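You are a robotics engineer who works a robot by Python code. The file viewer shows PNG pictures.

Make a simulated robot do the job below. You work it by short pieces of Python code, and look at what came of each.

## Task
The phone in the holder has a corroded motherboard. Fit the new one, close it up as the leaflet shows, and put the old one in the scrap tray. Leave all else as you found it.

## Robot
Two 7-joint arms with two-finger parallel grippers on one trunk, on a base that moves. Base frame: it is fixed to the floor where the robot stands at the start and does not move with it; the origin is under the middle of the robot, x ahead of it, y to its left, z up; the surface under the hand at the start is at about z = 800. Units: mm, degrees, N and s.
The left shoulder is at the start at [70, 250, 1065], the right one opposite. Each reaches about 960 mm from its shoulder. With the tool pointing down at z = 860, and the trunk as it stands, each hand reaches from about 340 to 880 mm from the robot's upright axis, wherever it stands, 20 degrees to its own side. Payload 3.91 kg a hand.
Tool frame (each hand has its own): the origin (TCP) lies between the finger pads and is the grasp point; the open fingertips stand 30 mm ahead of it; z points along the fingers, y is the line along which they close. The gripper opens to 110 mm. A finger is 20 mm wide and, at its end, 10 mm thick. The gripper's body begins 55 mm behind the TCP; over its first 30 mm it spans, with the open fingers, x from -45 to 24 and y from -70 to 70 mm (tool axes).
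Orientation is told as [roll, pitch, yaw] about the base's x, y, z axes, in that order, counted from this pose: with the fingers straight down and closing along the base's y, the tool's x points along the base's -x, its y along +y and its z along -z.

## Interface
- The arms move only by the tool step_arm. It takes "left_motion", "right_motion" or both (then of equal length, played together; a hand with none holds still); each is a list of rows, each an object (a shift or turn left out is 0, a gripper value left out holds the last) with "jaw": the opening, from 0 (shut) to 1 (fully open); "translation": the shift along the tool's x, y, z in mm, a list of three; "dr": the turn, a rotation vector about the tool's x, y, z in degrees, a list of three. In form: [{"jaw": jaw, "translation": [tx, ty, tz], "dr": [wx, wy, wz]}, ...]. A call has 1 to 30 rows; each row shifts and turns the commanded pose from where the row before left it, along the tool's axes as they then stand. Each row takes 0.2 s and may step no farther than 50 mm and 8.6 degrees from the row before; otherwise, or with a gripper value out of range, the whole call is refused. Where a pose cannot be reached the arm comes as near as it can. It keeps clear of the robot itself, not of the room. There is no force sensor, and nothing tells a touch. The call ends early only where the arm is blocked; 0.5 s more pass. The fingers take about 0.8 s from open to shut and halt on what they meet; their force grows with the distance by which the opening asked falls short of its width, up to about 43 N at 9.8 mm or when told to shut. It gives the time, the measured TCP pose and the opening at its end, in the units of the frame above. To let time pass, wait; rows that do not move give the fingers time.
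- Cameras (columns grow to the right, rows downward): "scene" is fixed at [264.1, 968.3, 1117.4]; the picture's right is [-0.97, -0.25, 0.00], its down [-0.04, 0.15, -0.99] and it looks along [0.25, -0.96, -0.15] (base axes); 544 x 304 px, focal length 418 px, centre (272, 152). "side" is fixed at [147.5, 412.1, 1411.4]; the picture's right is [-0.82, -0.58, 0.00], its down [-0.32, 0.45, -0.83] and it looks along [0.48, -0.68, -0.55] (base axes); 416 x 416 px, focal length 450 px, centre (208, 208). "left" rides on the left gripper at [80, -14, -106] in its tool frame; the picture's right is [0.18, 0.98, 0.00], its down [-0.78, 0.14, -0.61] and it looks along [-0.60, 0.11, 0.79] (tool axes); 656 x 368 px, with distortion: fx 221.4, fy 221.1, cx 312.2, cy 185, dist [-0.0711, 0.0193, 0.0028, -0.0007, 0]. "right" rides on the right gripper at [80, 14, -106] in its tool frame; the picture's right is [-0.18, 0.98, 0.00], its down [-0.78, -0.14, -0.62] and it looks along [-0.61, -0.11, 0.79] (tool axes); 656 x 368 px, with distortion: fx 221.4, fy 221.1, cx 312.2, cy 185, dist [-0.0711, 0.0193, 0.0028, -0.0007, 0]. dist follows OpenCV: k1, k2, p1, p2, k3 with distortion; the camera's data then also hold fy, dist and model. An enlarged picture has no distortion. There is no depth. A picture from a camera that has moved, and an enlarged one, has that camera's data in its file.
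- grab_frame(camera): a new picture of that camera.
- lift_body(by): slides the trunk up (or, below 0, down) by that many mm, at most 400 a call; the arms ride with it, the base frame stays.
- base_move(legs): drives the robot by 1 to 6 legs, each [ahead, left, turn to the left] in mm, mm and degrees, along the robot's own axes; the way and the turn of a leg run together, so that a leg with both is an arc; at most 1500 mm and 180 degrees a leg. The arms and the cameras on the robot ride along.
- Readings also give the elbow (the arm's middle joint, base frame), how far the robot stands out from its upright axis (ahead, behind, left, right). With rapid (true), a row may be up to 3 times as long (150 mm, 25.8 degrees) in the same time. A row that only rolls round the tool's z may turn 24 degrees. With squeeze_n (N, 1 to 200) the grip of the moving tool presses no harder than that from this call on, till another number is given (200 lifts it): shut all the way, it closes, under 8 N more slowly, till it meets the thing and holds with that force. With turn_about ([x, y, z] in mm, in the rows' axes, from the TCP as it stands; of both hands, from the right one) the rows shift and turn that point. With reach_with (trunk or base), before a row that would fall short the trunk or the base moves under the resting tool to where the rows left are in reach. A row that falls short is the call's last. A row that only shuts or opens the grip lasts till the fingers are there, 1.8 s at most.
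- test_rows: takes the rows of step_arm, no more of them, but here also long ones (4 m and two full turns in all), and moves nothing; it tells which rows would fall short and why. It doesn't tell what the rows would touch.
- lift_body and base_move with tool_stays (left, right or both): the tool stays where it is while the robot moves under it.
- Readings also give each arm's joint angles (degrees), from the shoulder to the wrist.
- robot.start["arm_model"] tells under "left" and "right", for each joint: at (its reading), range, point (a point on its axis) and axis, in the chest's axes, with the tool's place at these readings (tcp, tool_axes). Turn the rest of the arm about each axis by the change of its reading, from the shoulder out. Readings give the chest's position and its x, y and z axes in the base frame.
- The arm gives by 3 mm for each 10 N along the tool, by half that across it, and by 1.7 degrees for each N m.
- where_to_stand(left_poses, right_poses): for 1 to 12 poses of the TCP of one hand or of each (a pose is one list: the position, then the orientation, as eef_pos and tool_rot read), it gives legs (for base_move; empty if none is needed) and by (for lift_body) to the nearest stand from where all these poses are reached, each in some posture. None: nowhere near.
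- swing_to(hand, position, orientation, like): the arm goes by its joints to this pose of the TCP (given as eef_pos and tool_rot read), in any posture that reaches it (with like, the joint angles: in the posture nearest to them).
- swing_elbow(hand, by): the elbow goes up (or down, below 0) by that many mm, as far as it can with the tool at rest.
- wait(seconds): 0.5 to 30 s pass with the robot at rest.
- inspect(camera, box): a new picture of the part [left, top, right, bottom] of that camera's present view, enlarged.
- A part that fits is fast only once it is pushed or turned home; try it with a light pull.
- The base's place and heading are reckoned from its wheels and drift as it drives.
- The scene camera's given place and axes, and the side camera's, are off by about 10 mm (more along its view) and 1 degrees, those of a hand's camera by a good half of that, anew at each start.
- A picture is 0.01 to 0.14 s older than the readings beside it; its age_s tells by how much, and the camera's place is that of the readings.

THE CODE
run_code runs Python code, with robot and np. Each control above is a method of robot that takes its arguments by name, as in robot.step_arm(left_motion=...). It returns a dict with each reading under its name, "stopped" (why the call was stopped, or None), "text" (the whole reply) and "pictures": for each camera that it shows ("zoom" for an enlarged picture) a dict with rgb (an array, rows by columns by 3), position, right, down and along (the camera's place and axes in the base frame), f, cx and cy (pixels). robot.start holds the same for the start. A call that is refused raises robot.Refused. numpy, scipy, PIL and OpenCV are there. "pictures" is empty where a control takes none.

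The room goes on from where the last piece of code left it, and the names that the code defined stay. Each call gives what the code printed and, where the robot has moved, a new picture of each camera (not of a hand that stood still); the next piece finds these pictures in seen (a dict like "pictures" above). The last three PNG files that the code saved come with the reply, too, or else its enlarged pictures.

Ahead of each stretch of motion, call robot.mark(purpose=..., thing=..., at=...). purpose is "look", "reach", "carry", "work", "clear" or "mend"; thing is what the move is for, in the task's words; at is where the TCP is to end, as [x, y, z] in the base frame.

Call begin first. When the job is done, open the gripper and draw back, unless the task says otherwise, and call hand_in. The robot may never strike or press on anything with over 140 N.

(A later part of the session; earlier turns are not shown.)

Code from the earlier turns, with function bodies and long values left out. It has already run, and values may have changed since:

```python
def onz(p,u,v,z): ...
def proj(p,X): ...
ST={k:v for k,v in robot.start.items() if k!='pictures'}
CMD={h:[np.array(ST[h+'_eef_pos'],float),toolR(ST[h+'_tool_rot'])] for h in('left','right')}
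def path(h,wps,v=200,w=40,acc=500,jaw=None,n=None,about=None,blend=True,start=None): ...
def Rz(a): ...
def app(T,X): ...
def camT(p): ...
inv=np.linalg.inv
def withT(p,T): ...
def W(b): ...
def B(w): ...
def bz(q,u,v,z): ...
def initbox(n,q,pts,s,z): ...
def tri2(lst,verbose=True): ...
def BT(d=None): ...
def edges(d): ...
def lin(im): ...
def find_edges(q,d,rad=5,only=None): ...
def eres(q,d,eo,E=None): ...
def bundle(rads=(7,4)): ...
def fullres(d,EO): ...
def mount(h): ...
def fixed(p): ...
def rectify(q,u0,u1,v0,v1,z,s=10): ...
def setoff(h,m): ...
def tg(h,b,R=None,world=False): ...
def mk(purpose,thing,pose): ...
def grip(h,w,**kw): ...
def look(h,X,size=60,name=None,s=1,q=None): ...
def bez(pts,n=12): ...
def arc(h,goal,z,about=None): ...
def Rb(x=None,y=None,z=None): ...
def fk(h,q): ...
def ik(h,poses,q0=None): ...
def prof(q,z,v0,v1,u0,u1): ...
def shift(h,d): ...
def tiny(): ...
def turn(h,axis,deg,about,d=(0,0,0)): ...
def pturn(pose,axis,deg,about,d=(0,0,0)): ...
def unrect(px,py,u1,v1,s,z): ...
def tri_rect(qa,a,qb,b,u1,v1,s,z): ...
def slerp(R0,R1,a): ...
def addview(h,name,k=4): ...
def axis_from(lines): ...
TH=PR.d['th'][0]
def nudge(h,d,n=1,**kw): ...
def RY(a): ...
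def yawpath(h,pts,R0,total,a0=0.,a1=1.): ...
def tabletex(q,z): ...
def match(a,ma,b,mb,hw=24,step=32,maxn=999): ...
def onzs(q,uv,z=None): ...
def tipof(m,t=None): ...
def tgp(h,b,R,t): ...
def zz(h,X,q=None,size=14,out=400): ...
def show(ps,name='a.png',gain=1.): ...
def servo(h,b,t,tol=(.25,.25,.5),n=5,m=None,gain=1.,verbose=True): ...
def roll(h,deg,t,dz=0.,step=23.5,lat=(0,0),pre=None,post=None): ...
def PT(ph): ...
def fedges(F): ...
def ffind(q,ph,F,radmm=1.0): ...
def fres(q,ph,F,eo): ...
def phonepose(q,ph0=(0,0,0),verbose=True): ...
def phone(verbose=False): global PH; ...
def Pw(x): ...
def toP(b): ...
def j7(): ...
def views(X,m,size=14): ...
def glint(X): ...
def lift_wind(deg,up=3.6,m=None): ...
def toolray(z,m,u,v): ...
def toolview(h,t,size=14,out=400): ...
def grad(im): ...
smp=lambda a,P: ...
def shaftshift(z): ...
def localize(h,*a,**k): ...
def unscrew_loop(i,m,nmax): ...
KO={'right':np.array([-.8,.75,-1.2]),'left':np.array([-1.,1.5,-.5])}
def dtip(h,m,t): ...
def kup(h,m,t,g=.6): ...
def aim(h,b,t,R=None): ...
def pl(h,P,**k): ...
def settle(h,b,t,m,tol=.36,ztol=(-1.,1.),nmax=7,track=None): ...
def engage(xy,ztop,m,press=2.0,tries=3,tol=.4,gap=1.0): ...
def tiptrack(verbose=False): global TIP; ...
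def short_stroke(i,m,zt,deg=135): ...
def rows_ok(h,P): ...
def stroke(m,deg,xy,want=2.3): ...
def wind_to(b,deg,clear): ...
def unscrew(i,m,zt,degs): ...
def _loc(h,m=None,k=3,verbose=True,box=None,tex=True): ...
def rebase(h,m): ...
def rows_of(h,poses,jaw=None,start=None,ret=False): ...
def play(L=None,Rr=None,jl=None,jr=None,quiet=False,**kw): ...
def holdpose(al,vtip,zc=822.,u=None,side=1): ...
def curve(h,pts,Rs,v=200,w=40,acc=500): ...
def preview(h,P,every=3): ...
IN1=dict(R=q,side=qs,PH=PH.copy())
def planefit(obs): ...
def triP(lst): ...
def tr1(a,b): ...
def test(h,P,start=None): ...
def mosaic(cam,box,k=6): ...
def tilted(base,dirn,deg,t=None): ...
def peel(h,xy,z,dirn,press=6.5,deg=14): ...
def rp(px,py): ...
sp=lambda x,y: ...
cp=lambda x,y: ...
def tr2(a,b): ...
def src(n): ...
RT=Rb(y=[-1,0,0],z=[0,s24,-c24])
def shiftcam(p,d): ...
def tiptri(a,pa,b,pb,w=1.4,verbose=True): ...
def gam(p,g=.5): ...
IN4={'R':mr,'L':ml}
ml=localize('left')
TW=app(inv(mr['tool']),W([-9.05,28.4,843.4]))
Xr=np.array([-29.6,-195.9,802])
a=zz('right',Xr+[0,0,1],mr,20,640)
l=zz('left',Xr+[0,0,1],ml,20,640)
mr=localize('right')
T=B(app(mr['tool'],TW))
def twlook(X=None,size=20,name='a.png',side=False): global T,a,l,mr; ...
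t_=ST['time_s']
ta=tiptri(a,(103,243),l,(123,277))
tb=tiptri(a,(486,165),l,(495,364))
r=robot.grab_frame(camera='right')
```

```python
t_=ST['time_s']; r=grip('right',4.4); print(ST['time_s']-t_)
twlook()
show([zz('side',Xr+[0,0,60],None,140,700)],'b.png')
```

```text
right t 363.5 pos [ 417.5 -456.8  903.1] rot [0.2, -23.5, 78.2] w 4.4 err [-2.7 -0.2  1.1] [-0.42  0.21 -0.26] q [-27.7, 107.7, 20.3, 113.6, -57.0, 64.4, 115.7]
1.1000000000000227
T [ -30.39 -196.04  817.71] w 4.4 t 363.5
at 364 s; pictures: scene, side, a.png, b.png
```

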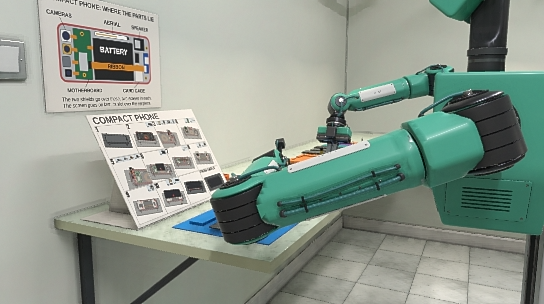

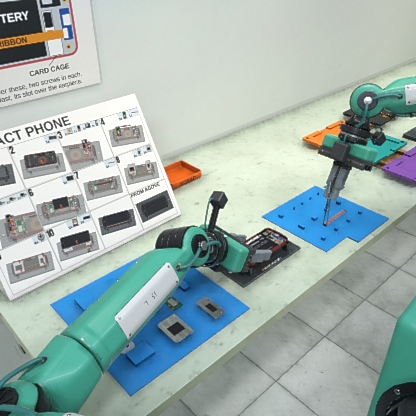

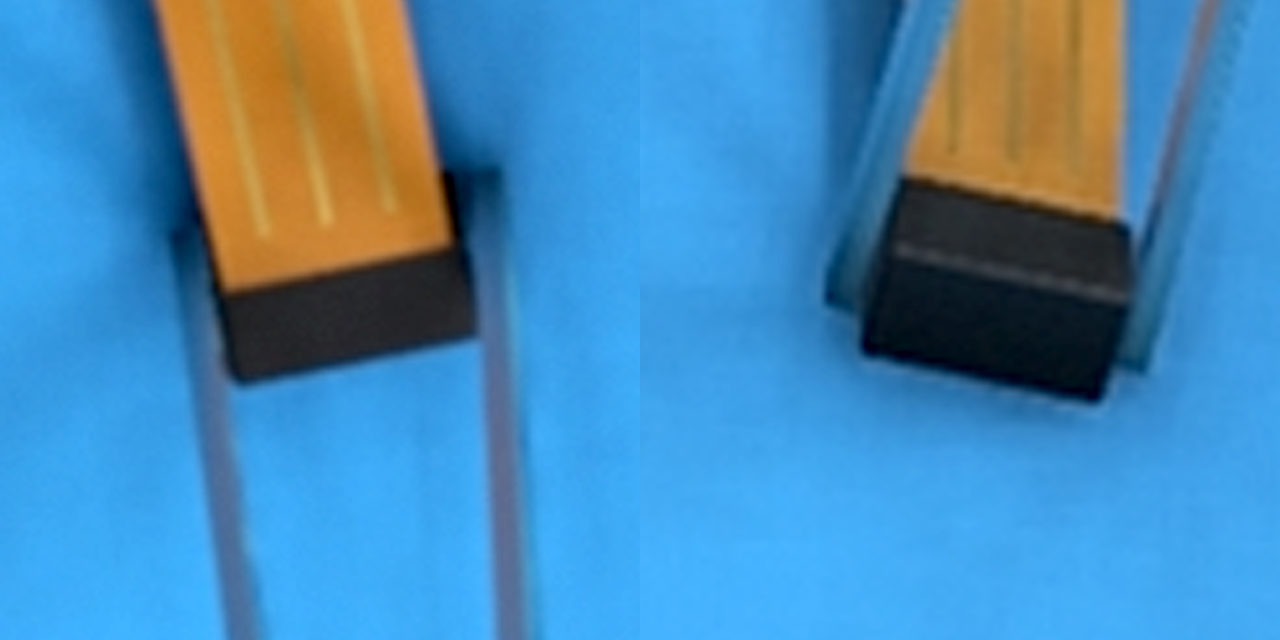

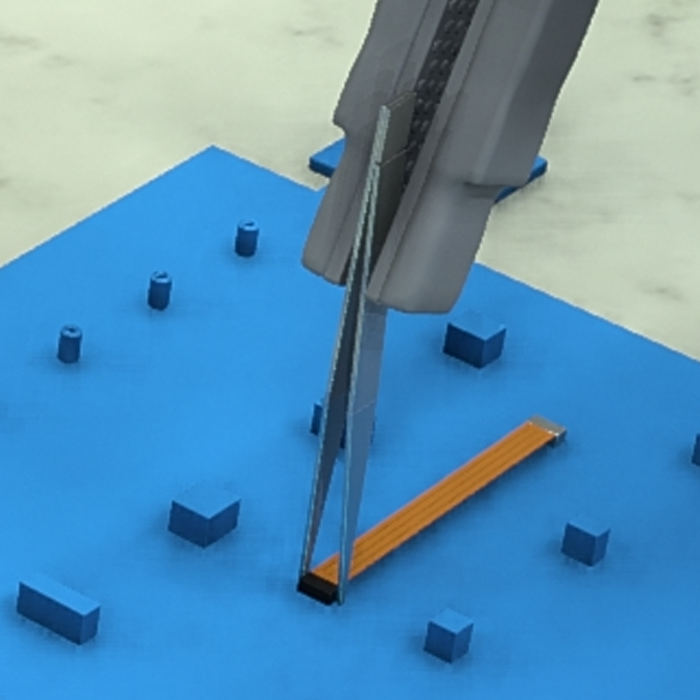

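```python
pl('right',path('right',[shift('right',[0,0,6])],v=14))
twlook(Xr+[0,0,3])
```

```text
T [ -30.05 -195.14  824.42] w 4.4 t 364.4
at 364 s; pictures: scene, right, side, a.png
```

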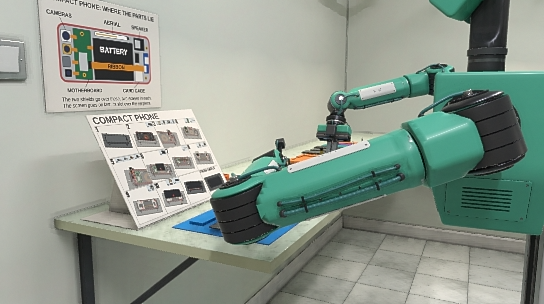

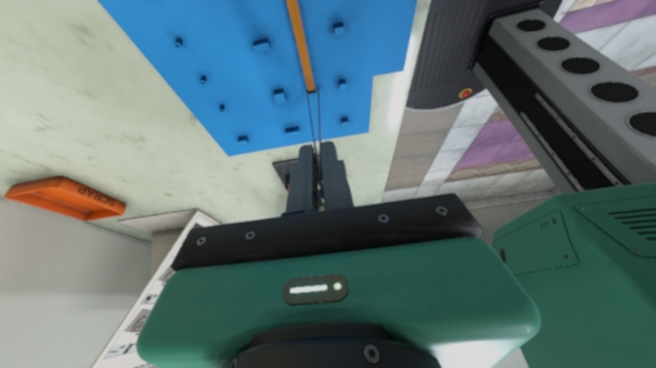

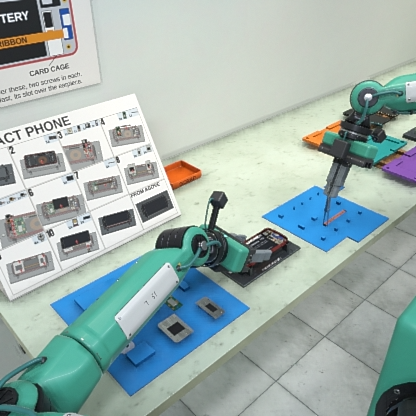

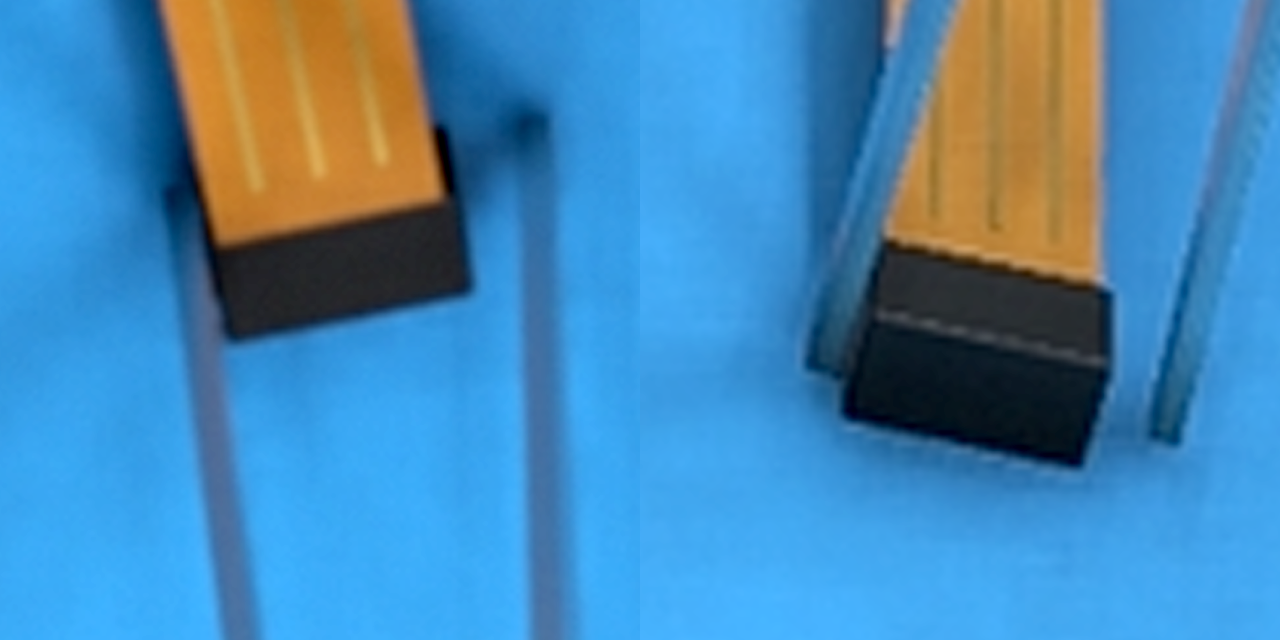

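```python
tA=tiptri(a,(180,190),l,(182,370)); tB=tiptri(a,(530,110),l,(525,443))
e1=B(tri2([(a,230,340),(l,232,315)])); e2=B(tri2([(a,472,292),(l,468,365)]))
PADC=np.array([-0.7,0,30.])   # where the pads' front edge meets the blade
print('pad',B(app(mr['tool'],PADC)),'gap',np.linalg.norm(tA-tB)-1)
def yawabout(pose,Xb,deg,d=(0,0,0)):
    "turn a pose about the vertical through bench point Xb (given in commanded space)"
    p,R=pose; c=W(Xb); Z=Rz(deg); return (c+Z@(p-c)+Rz(TH)@np.array(d,float),Z@R)
kup('right',mr,PADC,1.); print(KO)
```

```text
B [ -26.01 -198.24  801.69] miss [0.07, 0.07]
B [ -37.2  -198.52  801.6 ] miss [0.15, 0.15]
B [ -26.77 -195.61  804.75] miss [0.07, 0.07]
B [ -34.43 -195.66  804.78] miss [0.03, 0.03]
pad [ -29.94232494 -199.36823018  881.90231629] gap 10.19296365064152
{'right': array([0.48674039, 1.03326673, 1.11903709]), 'left': array([ 0.45751899,  0.26045131, -0.06158882])}
at 364 s; pictures: none, as the robot has not moved
```

```python
def yawpath(Xb,deg,w=35,d=(0,0,0),start=None):
    s=start or CMD['right']; Xc=np.array(Xb,float)-KO['right']; g=yawabout(s,Xc,deg,d)
    ab=s[1].T@(W(Xc)-s[0]); return path('right',[g],w=w,v=60,acc=300,about=ab,start=s)
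P=yawpath(tA,-30); print(len(P)); 
if test('right',P):
    mk('clear','ribbon',P[-1]); pl('right',P)
    twlook([-31,-195,803],24)
    print('pad',B(app(mr['tool'],PADC)))
```

```text
6
every row is in reach
T [ -27.65 -193.7   824.61] w 4.4 t 365.9
pad [ -30.11892643 -197.44620685  882.07411917]
at 366 s; pictures: scene, right, side, a.png
```

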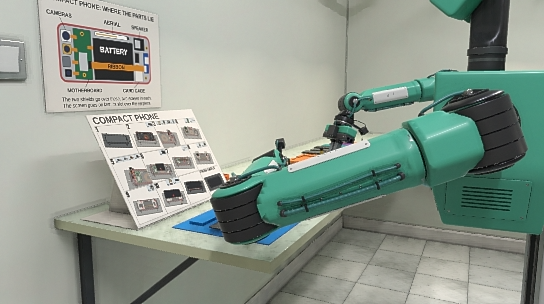

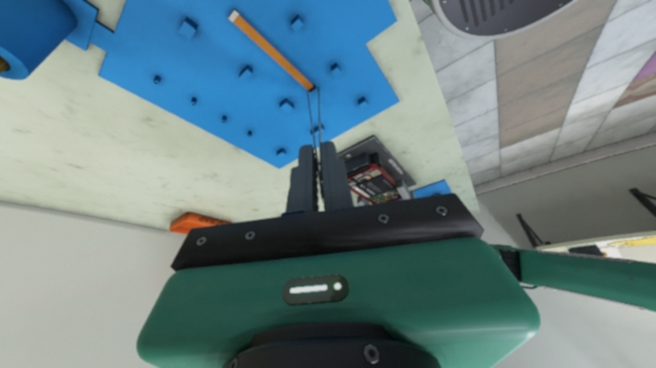

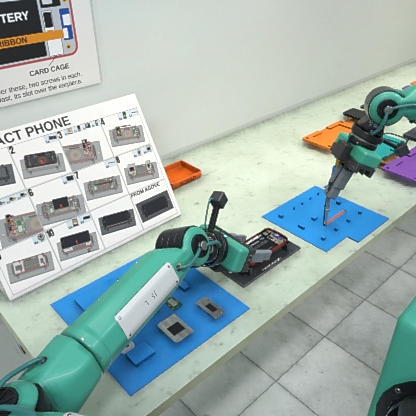

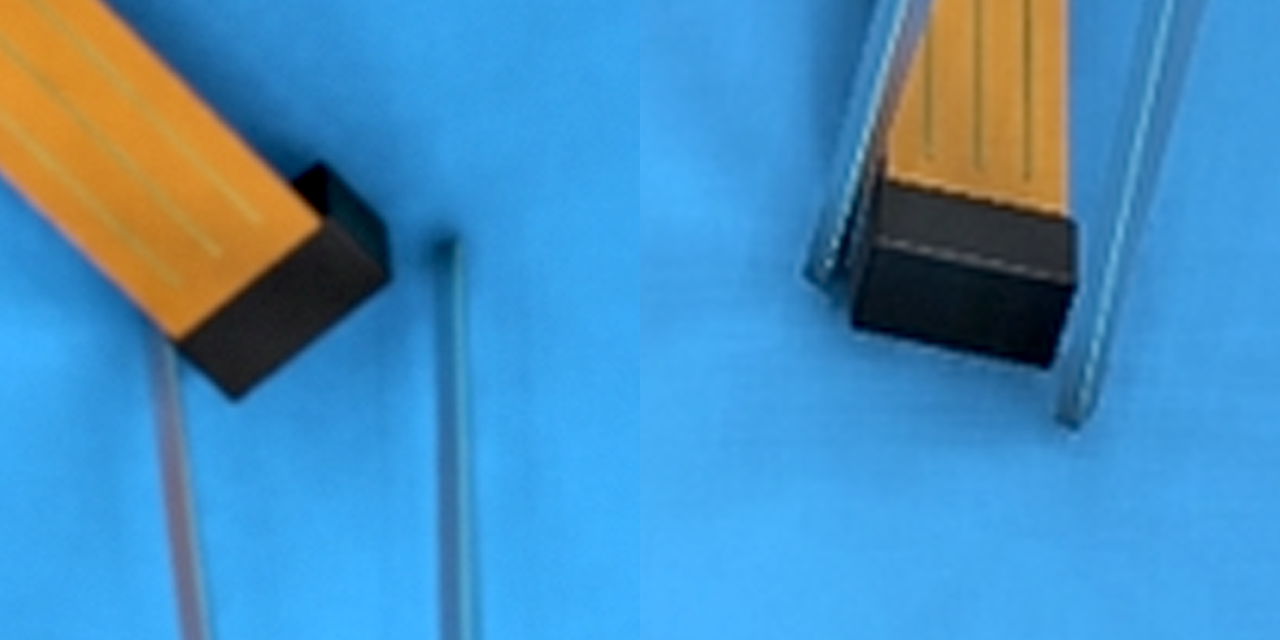

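```python
tB2=B(onz(l,433,424,801.5)); print(tB2, B(onz(a,447,244,801.5)))
tB2=(tB2+B(onz(a,447,244,801.5)))/2
kup('right',mr,PADC,1.)
padn=B(app(mr['tool'],PADC)); mid=(tA+tB2)/2; dAB=(tB2-tA)*[1,1,0]; dAB/=np.linalg.norm(dAB)
want=mid+1.8*dAB; d=(want-padn)*[1,1,0]; d=dAB*(d@dAB); print(d,padn,mid)
s1=shift('right',d)
P=[s1]+yawpath(tB2,30,start=s1)
pl('right',P)
twlook([-31,-193,803],24)
print('pad',B(app(mr['tool'],PADC)))
```

```text
[ -35.93704953 -193.0171838   801.39508619] [ -35.89613948 -193.28012212  801.39494862]
[-2.97967012  1.53271611 -0.        ] [ -30.11892643 -197.44620685  882.07411917] [ -30.96293878 -195.69676991  801.54308128]
T [ -31.88 -189.21  824.92] w 4.4 t 367.7
pad [ -31.87362297 -193.66906347  882.39210457]
at 368 s; pictures: scene, right, side, a.png
```

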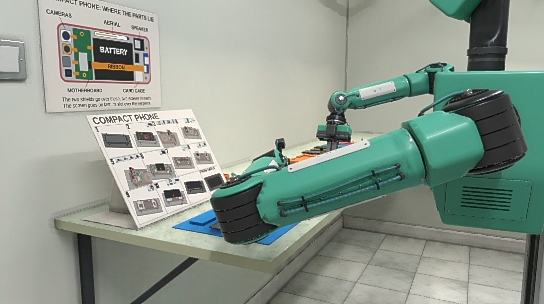

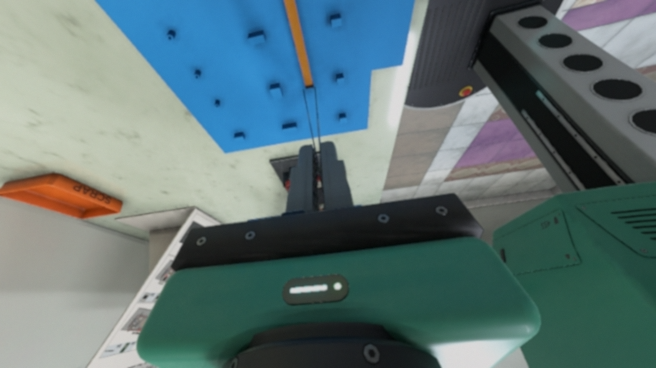

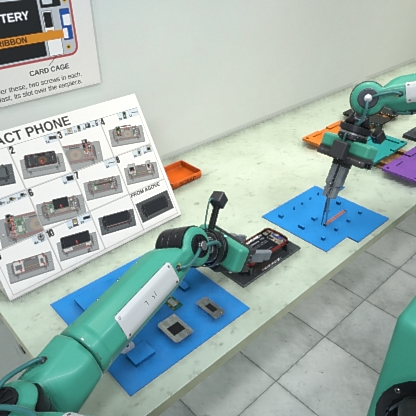

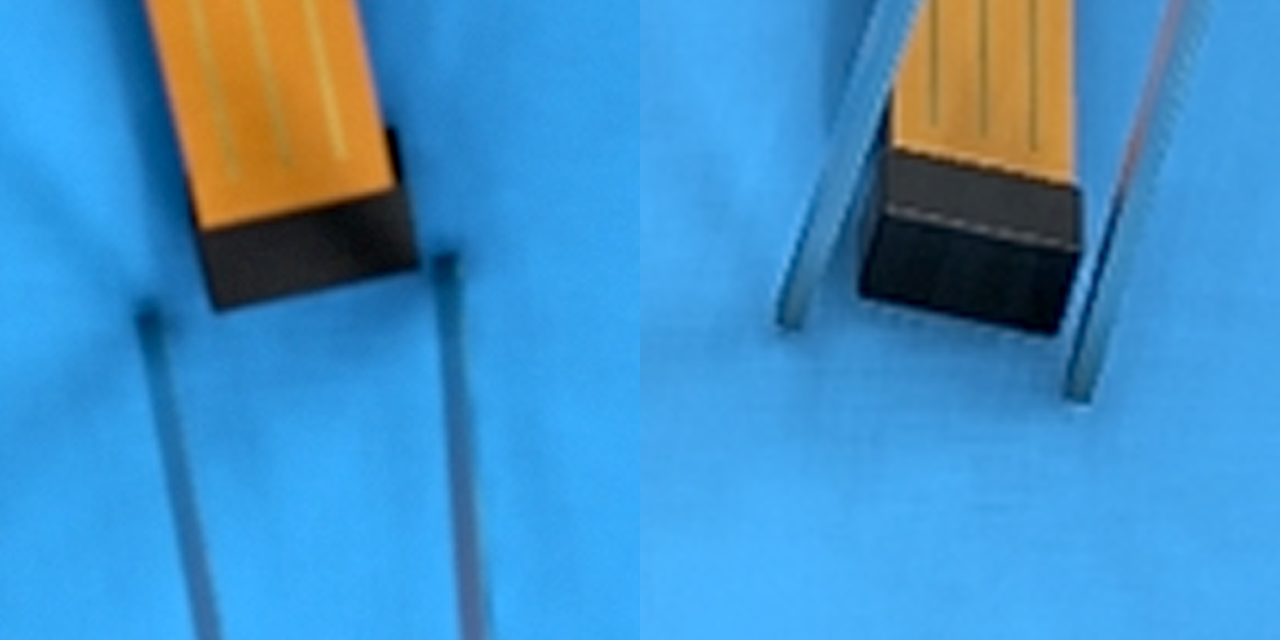

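```python
tA=tiptri(a,(147,312),l,(148,328)); tB=tiptri(a,(443,255),l,(437,400))
mid=(tA+tB)/2
H=mid+[0,0,117.5]
hs=zz('side',H+[0,0,-12],None,60,900); show([gam(hs,.8)])
print(proj(hs,W(H)),proj(hs,W(H+[0,5,0])),proj(hs,W(H+[0,-5,0])), proj(hs,W(H+[0,5,-12.4])),proj(hs,W(H+[0,-5,-12.4])))
```

```text
B [ -24.67 -193.12  801.74] miss [0.05, 0.05]
B [ -35.96 -192.91  801.55] miss [0.06, 0.06]
[476.14044955 293.54384693] [432.38257745 319.36319336] [519.64423547 267.87442413] [405.60063748 481.28910162] [492.41761486 429.2200571 ]
at 368 s; pictures: a.png
```

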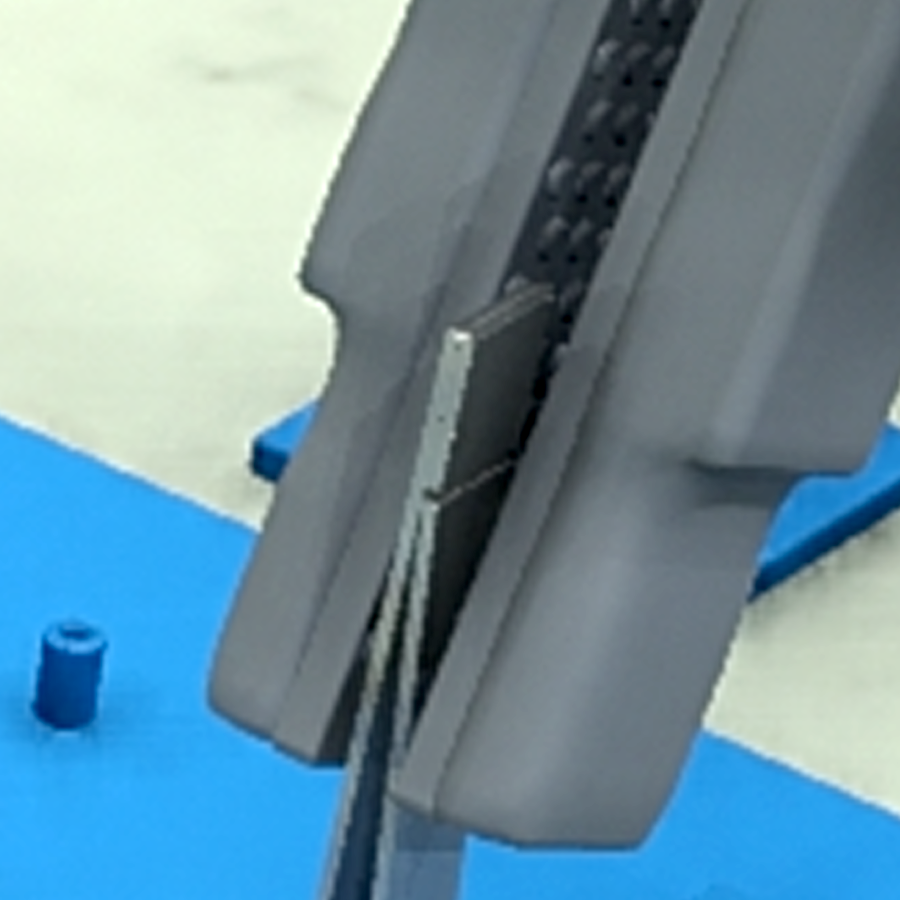

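```python
mk('mend','tweezers',shift('right',[0.5,0,-19]))
pl('right',path('right',[shift('right',[0.5,0,-19])],v=30))
twlook([-31,-193,803],24,'b.png')
grip('right',0,squeeze_n=30)
twlook([-31,-193,803],24)
```

```text
T [ -31.81 -190.58  805.7 ] w 4.4 t 368.7
right t 369.8 pos [ 415.7 -452.3  890.7] rot [-0.1, -23.6, 78.2] w 1.3 err [-4.  -1.4  1.7] [-0.38 -0.08 -0.38] q [-28.8, 108.3, 19.1, 114.4, -57.5, 61.6, 115.7]
T [ -32.29 -191.19  805.37] w 1.3 t 369.8
at 370 s; pictures: scene, right, side, b.png, a.png
```

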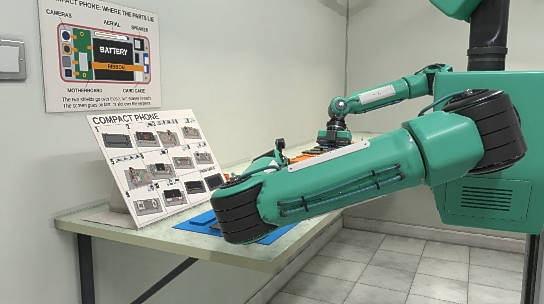

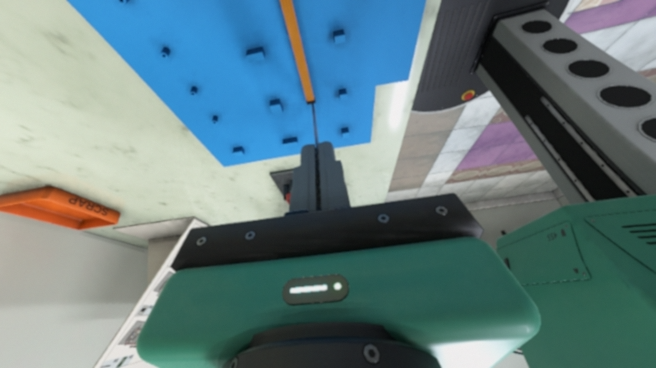

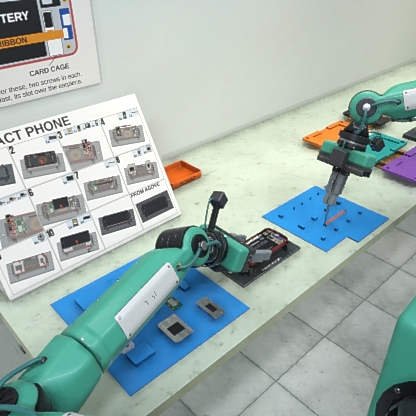

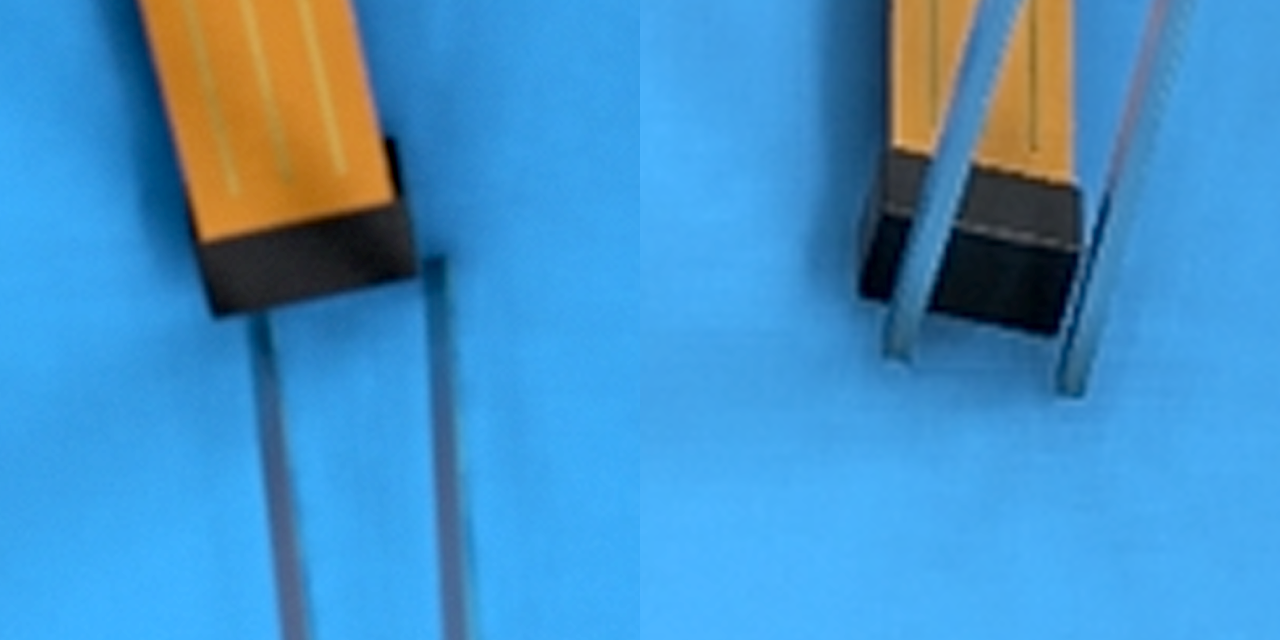

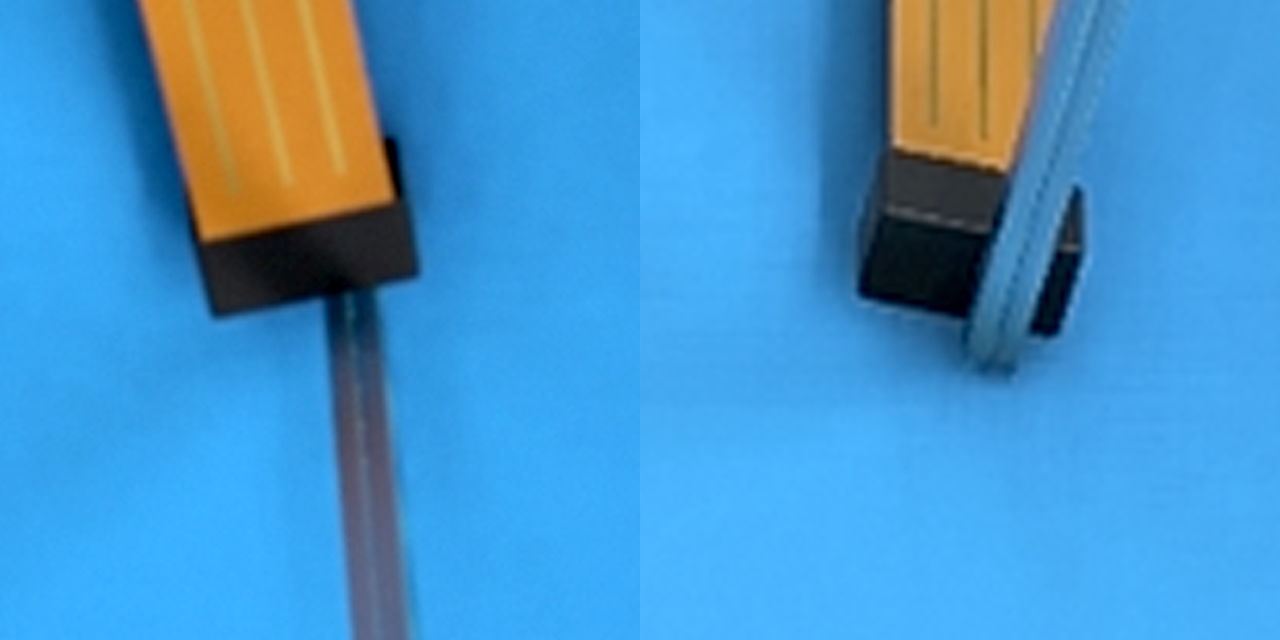

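```python
tp=B(onz(l,350,368,801.6))+[0,-.7,0]; print(tp)
TW=app(inv(mr['tool']),W(tp)); print(TW)
RIB_END=(e1+e2)/2
mlp=withT(mosaic('left',[255,185,365,240],6),camT(ml))
ra=rectify(mlp,-28,28,38,58,826.8,22); rb=rectify(IN1['R'],-28,28,38,58,826.8,22); rc=rectify(IN4['R'],-28,28,38,58,826.8,22)
show([gam(ra,.8),gam(rb,.8),gam(rc,.7)])
```

```text
[ -32.63691862 -193.77183099  801.49525345]
[22.2109588   0.21169191 86.94213658]
at 370 s; pictures: a.png
```

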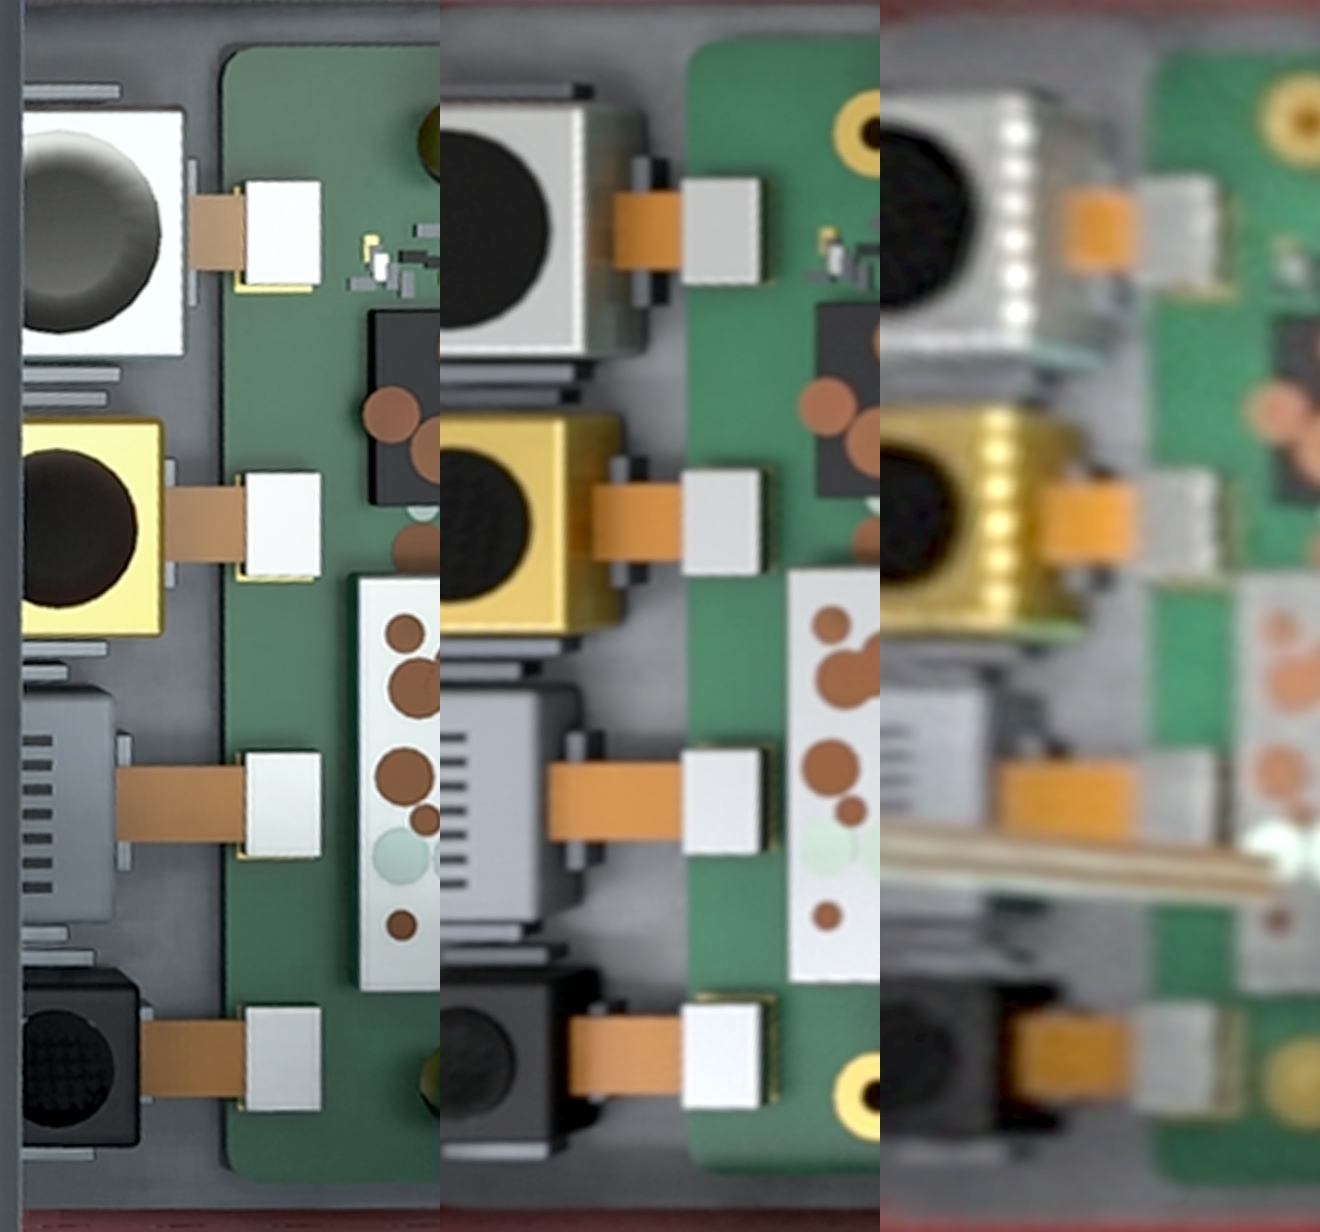

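```python
MODS={'cam1':17.41,'cam2':4.18,'ear':-8.55,'cam3':-20.09}; PLV=44.9
MNAME={'cam1':'silver camera','cam2':'gold camera','ear':'earpiece','cam3':'black camera'}
KO_MAT=np.array([0.4,-0.2,1.3]); KO_PH=np.array([-0.5,0.3,0.4])
def tiparc(Xb,zt,R=None,v=160,acc=300,t=None):
    t=TW if t is None else t
    g=aim('right',Xb,t,RT if R is None else R); zz_=g[0][2]+zt-Xb[2]
    return path('right',arc('right',g,zz_),v=v,acc=acc,w=40),g
KO['right']=KO_PH.copy()
P,g=tiparc(np.array([MODS['cam1'],PLV,831.0]),848)
print([B(p+R@TW).round(0).tolist() for p,R in P])
if test('right',P):
    mk('reach','silver camera',g); play(Rr=P)
    mr=localize('right'); ml=localize('left'); T=B(app(mr['tool'],TW)); print(T)
    a=zz('right',T,mr,16,600); l=zz('left',T,ml,16,600); show([gam(a,.7),gam(l,.7)])
```

```text
[[-32.0, -193.0, 806.0], [-32.0, -192.0, 824.0], [-29.0, -178.0, 846.0], [-23.0, -147.0, 847.0], [-16.0, -117.0, 848.0], [-10.0, -86.0, 848.0], [-3.0, -55.0, 848.0], [3.0, -24.0, 848.0], [10.0, 7.0, 848.0], [16.0, 35.0, 848.0], [18.0, 45.0, 836.0], [18.0, 45.0, 831.0]]
every row is in reach
right t 372.5 pos [ 514.  -228.3  919.7] rot [0.1, -23.6, 78.1] w 1.3 err [-1.9 -0.   0.6] [-0.34  0.1  -0.4 ] q [-48.9, 141.9, 41.5, 112.0, -47.4, 43.2, 136.6]
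right loc n 9 3 23 med 0.07 0.1 0.34 sd 0.1 B [ 17.48  30.45 920.28] -cmd [-0.66  0.93  1.2 ] [-0.49 -0.03 -0.05]
left loc n 8 2 80 med 0.11 0.09 0.09 sd 0.06 B [ -0.03  33.76 844.79] -cmd [0.18 0.53 2.81] [-0.09 -0.29 -0.08]
[ 17.24344074  44.73943899 831.69304747]
at 373 s; pictures: scene, right, side, a.png
```

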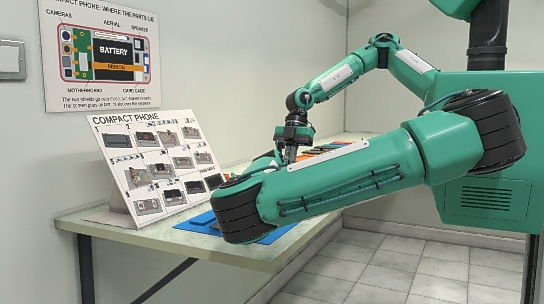

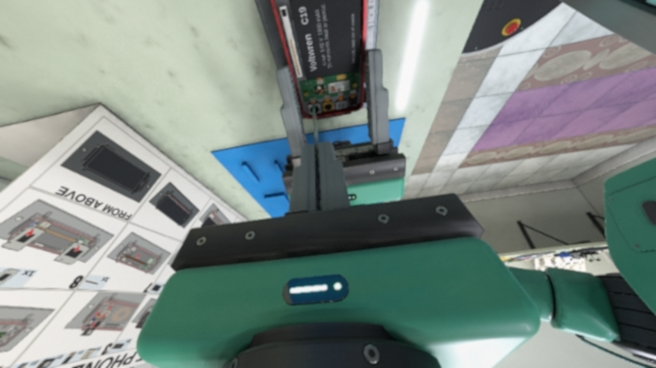

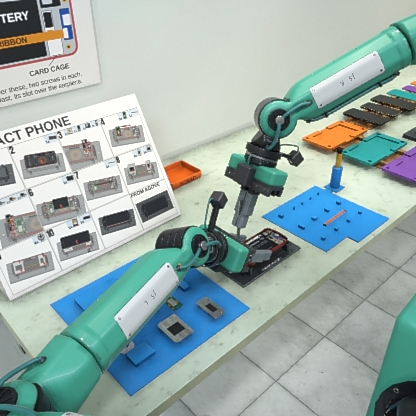

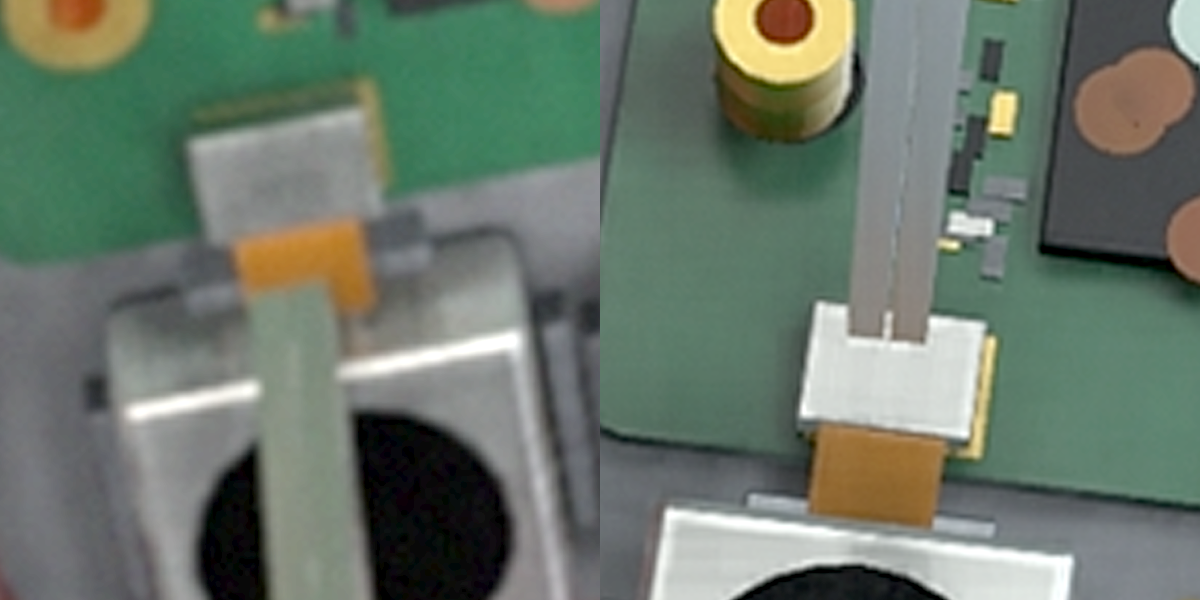

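```python
t1=tiptri(a,(288,287),l,(288,340))
c1=B(tri2([(a,190,142),(l,216,302)])); c2=B(tri2([(a,362,112),(l,385,323)]))
print(B(onz(l,200,417,c1[2])),B(onz(l,372,437,c1[2])))
print(app(inv(mr['tool']),W(t1)),TW)
```

```text
B [ 17.45  45.12 831.49] miss [0.05, 0.05]
B [ 19.59  43.41 826.42] miss [0.03, 0.03]
B [ 14.91  43.42 826.53] miss [0.02, 0.02]
[ 19.52073041  46.73042145 826.44123104] [ 14.81082931  46.67839302 826.44092311]
[21.94318078  0.00284986 87.27552986] [22.2109588   0.21169191 86.94213658]
at 373 s; pictures: none, as the robot has not moved
```

```python
TW=app(inv(mr['tool']),W(t1)); PLZ=826.5
nudge('right',[-0.2,-0.2,-2.6])
grip('right',5.7)
Xp=np.array([17.2,45.05,826.])
twlook(Xp,18)
```

```text
right t 374.4 pos [ 513.9 -229.3  916.3] rot [0.4, -23.7, 78.1] w 5.0 err [-1.7 -0.9 -0.2] [-0.19  0.35 -0.28] q [-49.2, 141.9, 41.4, 111.9, -47.2, 43.1, 136.3]
right loc n 9 3 23 med 0.05 0.12 0.28 sd 0.1 B [ 17.89  30.24 917.66] -cmd [-0.04  0.88  1.17] [-0.37  0.17 -0.03]
T [ 17.55  45.11 828.91] w 5.0 t 374.4
at 375 s; pictures: scene, right, side, a.png
```

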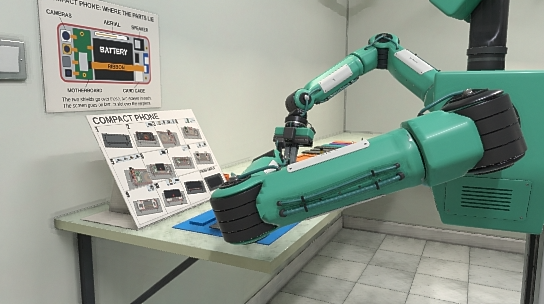

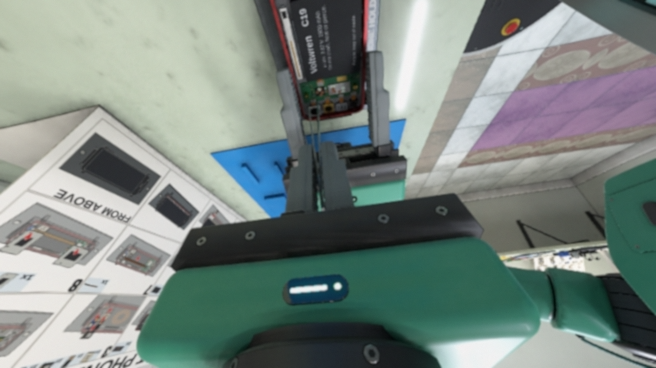

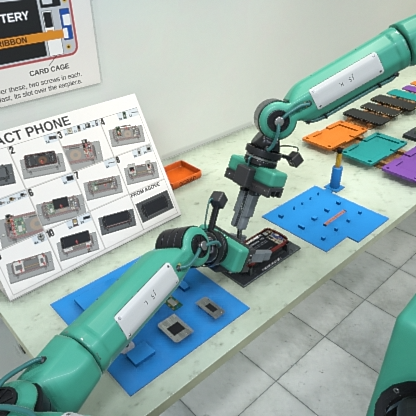

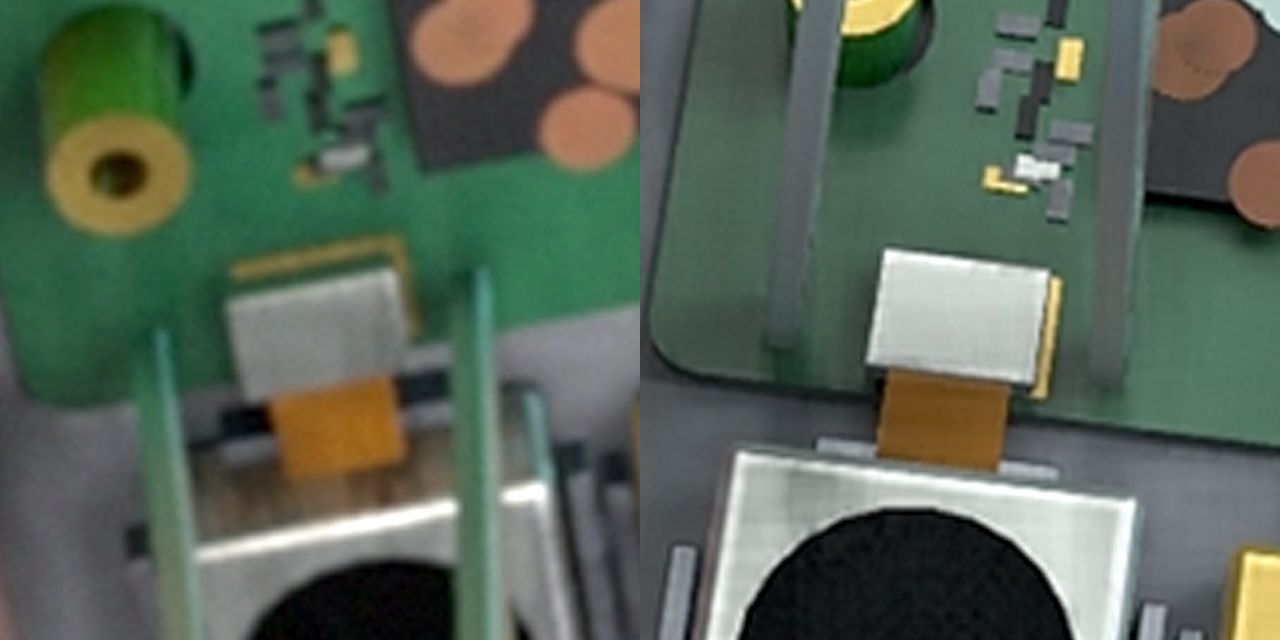

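```python
tA=tiptri(a,(150,325),l,(140,348)); tB=tiptri(a,(472,268),l,(467,388))
nudge('right',[-0.2,0,-3.0])
mk('work','silver camera',shift('right',[0,0,3]))
grip('right',0,squeeze_n=30)
twlook(Xp,18,'b.png'); MR_G=mr
pl('right',path('right',[shift('right',[0,0,3])],v=8))
twlook(Xp,18)
```

```text
B [ 22.02  45.55 825.11] miss [0.04, 0.04]
B [ 12.81  45.57 825.31] miss [0.04, 0.04]
right t 376.1 pos [ 513.8 -228.6  915.3] rot [0.1, -23.2, 78.3] w 3.0 err [-1.6 -0.2  1.8] [-0.73  0.18 -0.2 ] q [-49.2, 142.3, 40.9, 112.1, -47.6, 42.6, 136.6]
right loc n 9 3 23 med 0.06 0.1 0.29 sd 0.11 B [ 17.15  30.2  914.49] -cmd [-0.58  0.84  0.95] [-0.79 -0.03 -0.05]
T [ 17.13  44.4  825.63] w 3.0 t 376.1
right loc n 9 3 23 med 0.05 0.11 0.3 sd 0.1 B [ 17.5   30.09 916.68] -cmd [-0.23  0.73  0.18] [-0.46 -0.03 -0.03]
T [ 17.48  44.81 827.9 ] w 3.0 t 377.0
at 377 s; pictures: scene, side, b.png, a.png
```

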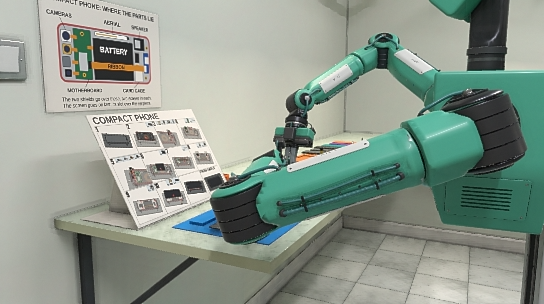

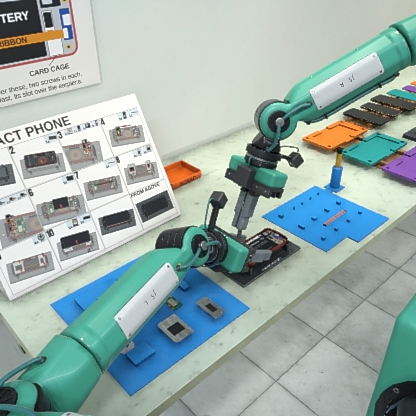

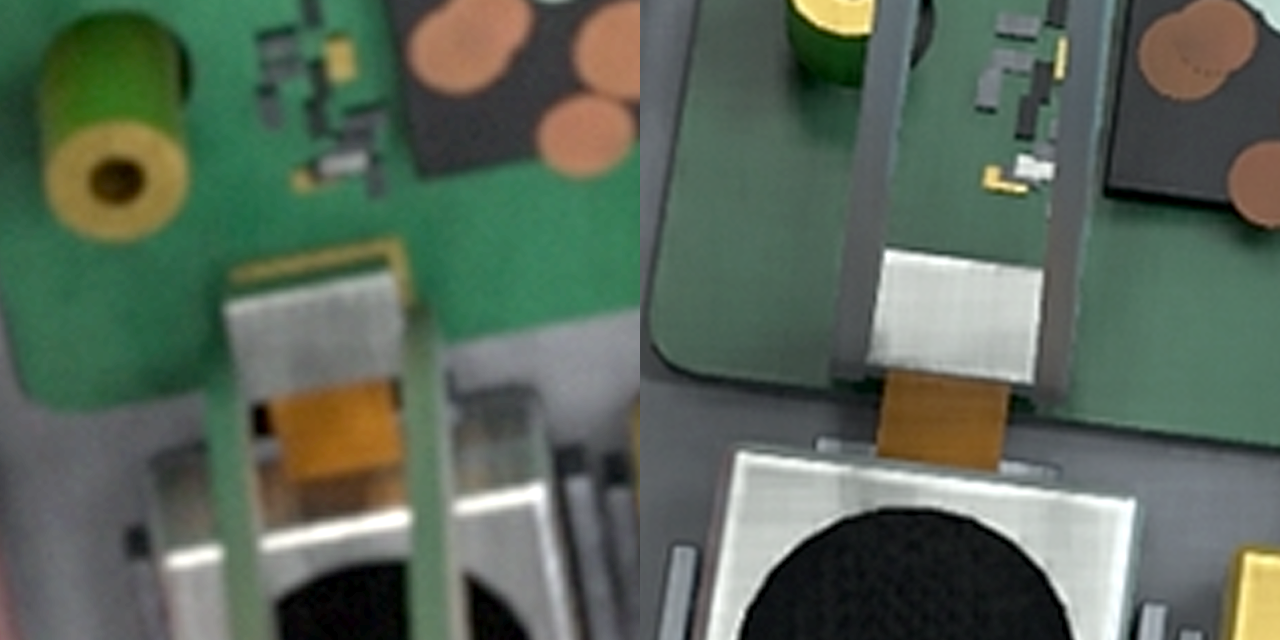

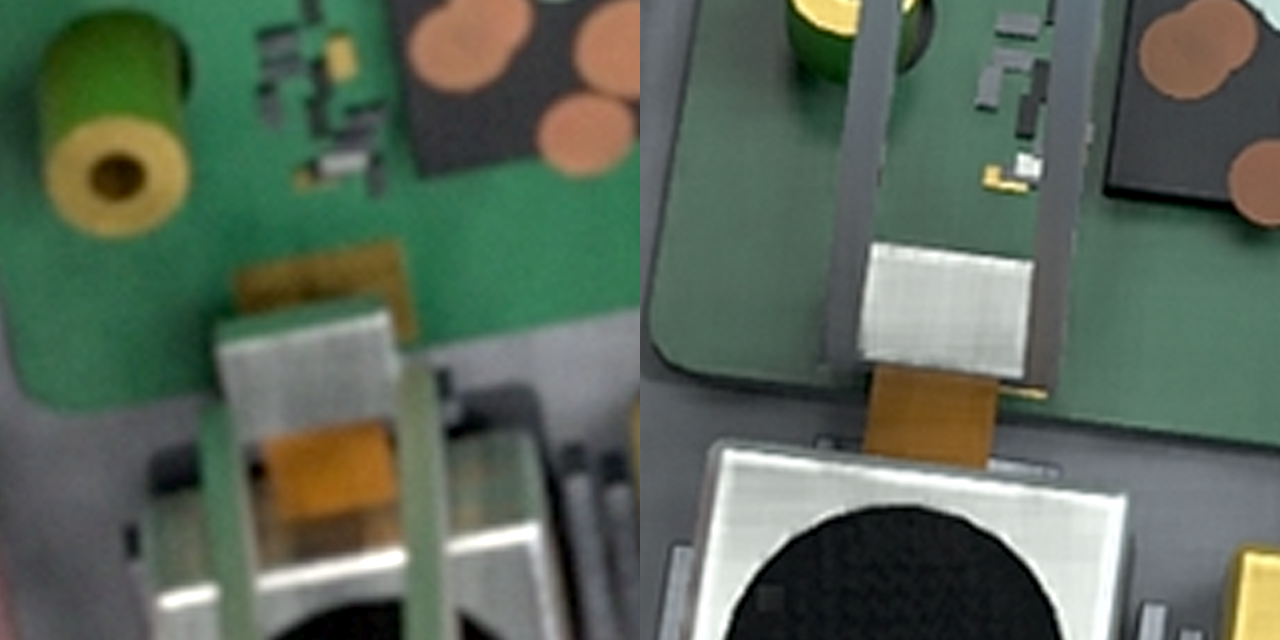

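```python
tA=tiptri(a,(213,405),l,(198,372)); tB=tiptri(a,(418,365),l,(402,392))
TW=app(inv(mr['tool']),W((tA+tB)/2)); print(TW)
def tipcurve(pts,goal,R=None,v=150,acc=250,t=None,ko=None):
    "the tip goes by the bench points pts to goal"
    t=TW if t is None else t; R=RT if R is None else R
    if ko is not None: KO['right']=np.array(ko,float)
    g=aim('right',goal,t,R); ws=[aim('right',p,t,R)[0] for p in pts]
    return curve('right',ws+[g[0]],[(.25,CMD['right'][1]),(.8,R),(1,R)],v=v,acc=acc,w=40),g
PARK={'cam1':np.array([42,-141.]),'cam2':np.array([22,-141.]),'ear':np.array([-22,-141.]),'cam3':np.array([-42,-141.])}
def to_park(n):
    c=B(app(mr['tool'],TW)); k=PARK[n]
    P,g=tipcurve([[c[0],c[1],846],[c[0]*.8,-25,846],[k[0],k[1],846]],[k[0],k[1],805.5],ko=KO_MAT)
    print([B(p+R@TW).round(0).tolist() for p,R in P])
    if test('right',P):
        mk('carry',MNAME[n],g); pl('right',P); twlook([k[0],k[1]+4,805],26,side=True)
to_park('cam1')
```

```text
B [ 20.42  46.71 827.46] miss [0.12, 0.12]
B [ 14.66  46.58 827.56] miss [0.0, 0.0]
[20.40945023 -0.06063343 88.36338268]
[[18.0, 47.0, 832.0], [17.0, 41.0, 844.0], [16.0, 16.0, 845.0], [15.0, -13.0, 845.0], [19.0, -43.0, 845.0], [25.0, -72.0, 845.0], [32.0, -100.0, 845.0], [39.0, -129.0, 843.0], [42.0, -141.0, 824.0], [42.0, -141.0, 809.0], [42.0, -141.0, 804.0]]
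every row is in reach
T [  40.68 -140.92  805.12] w 3.0 t 379.5
at 379 s; pictures: scene, right, side, a.png
```

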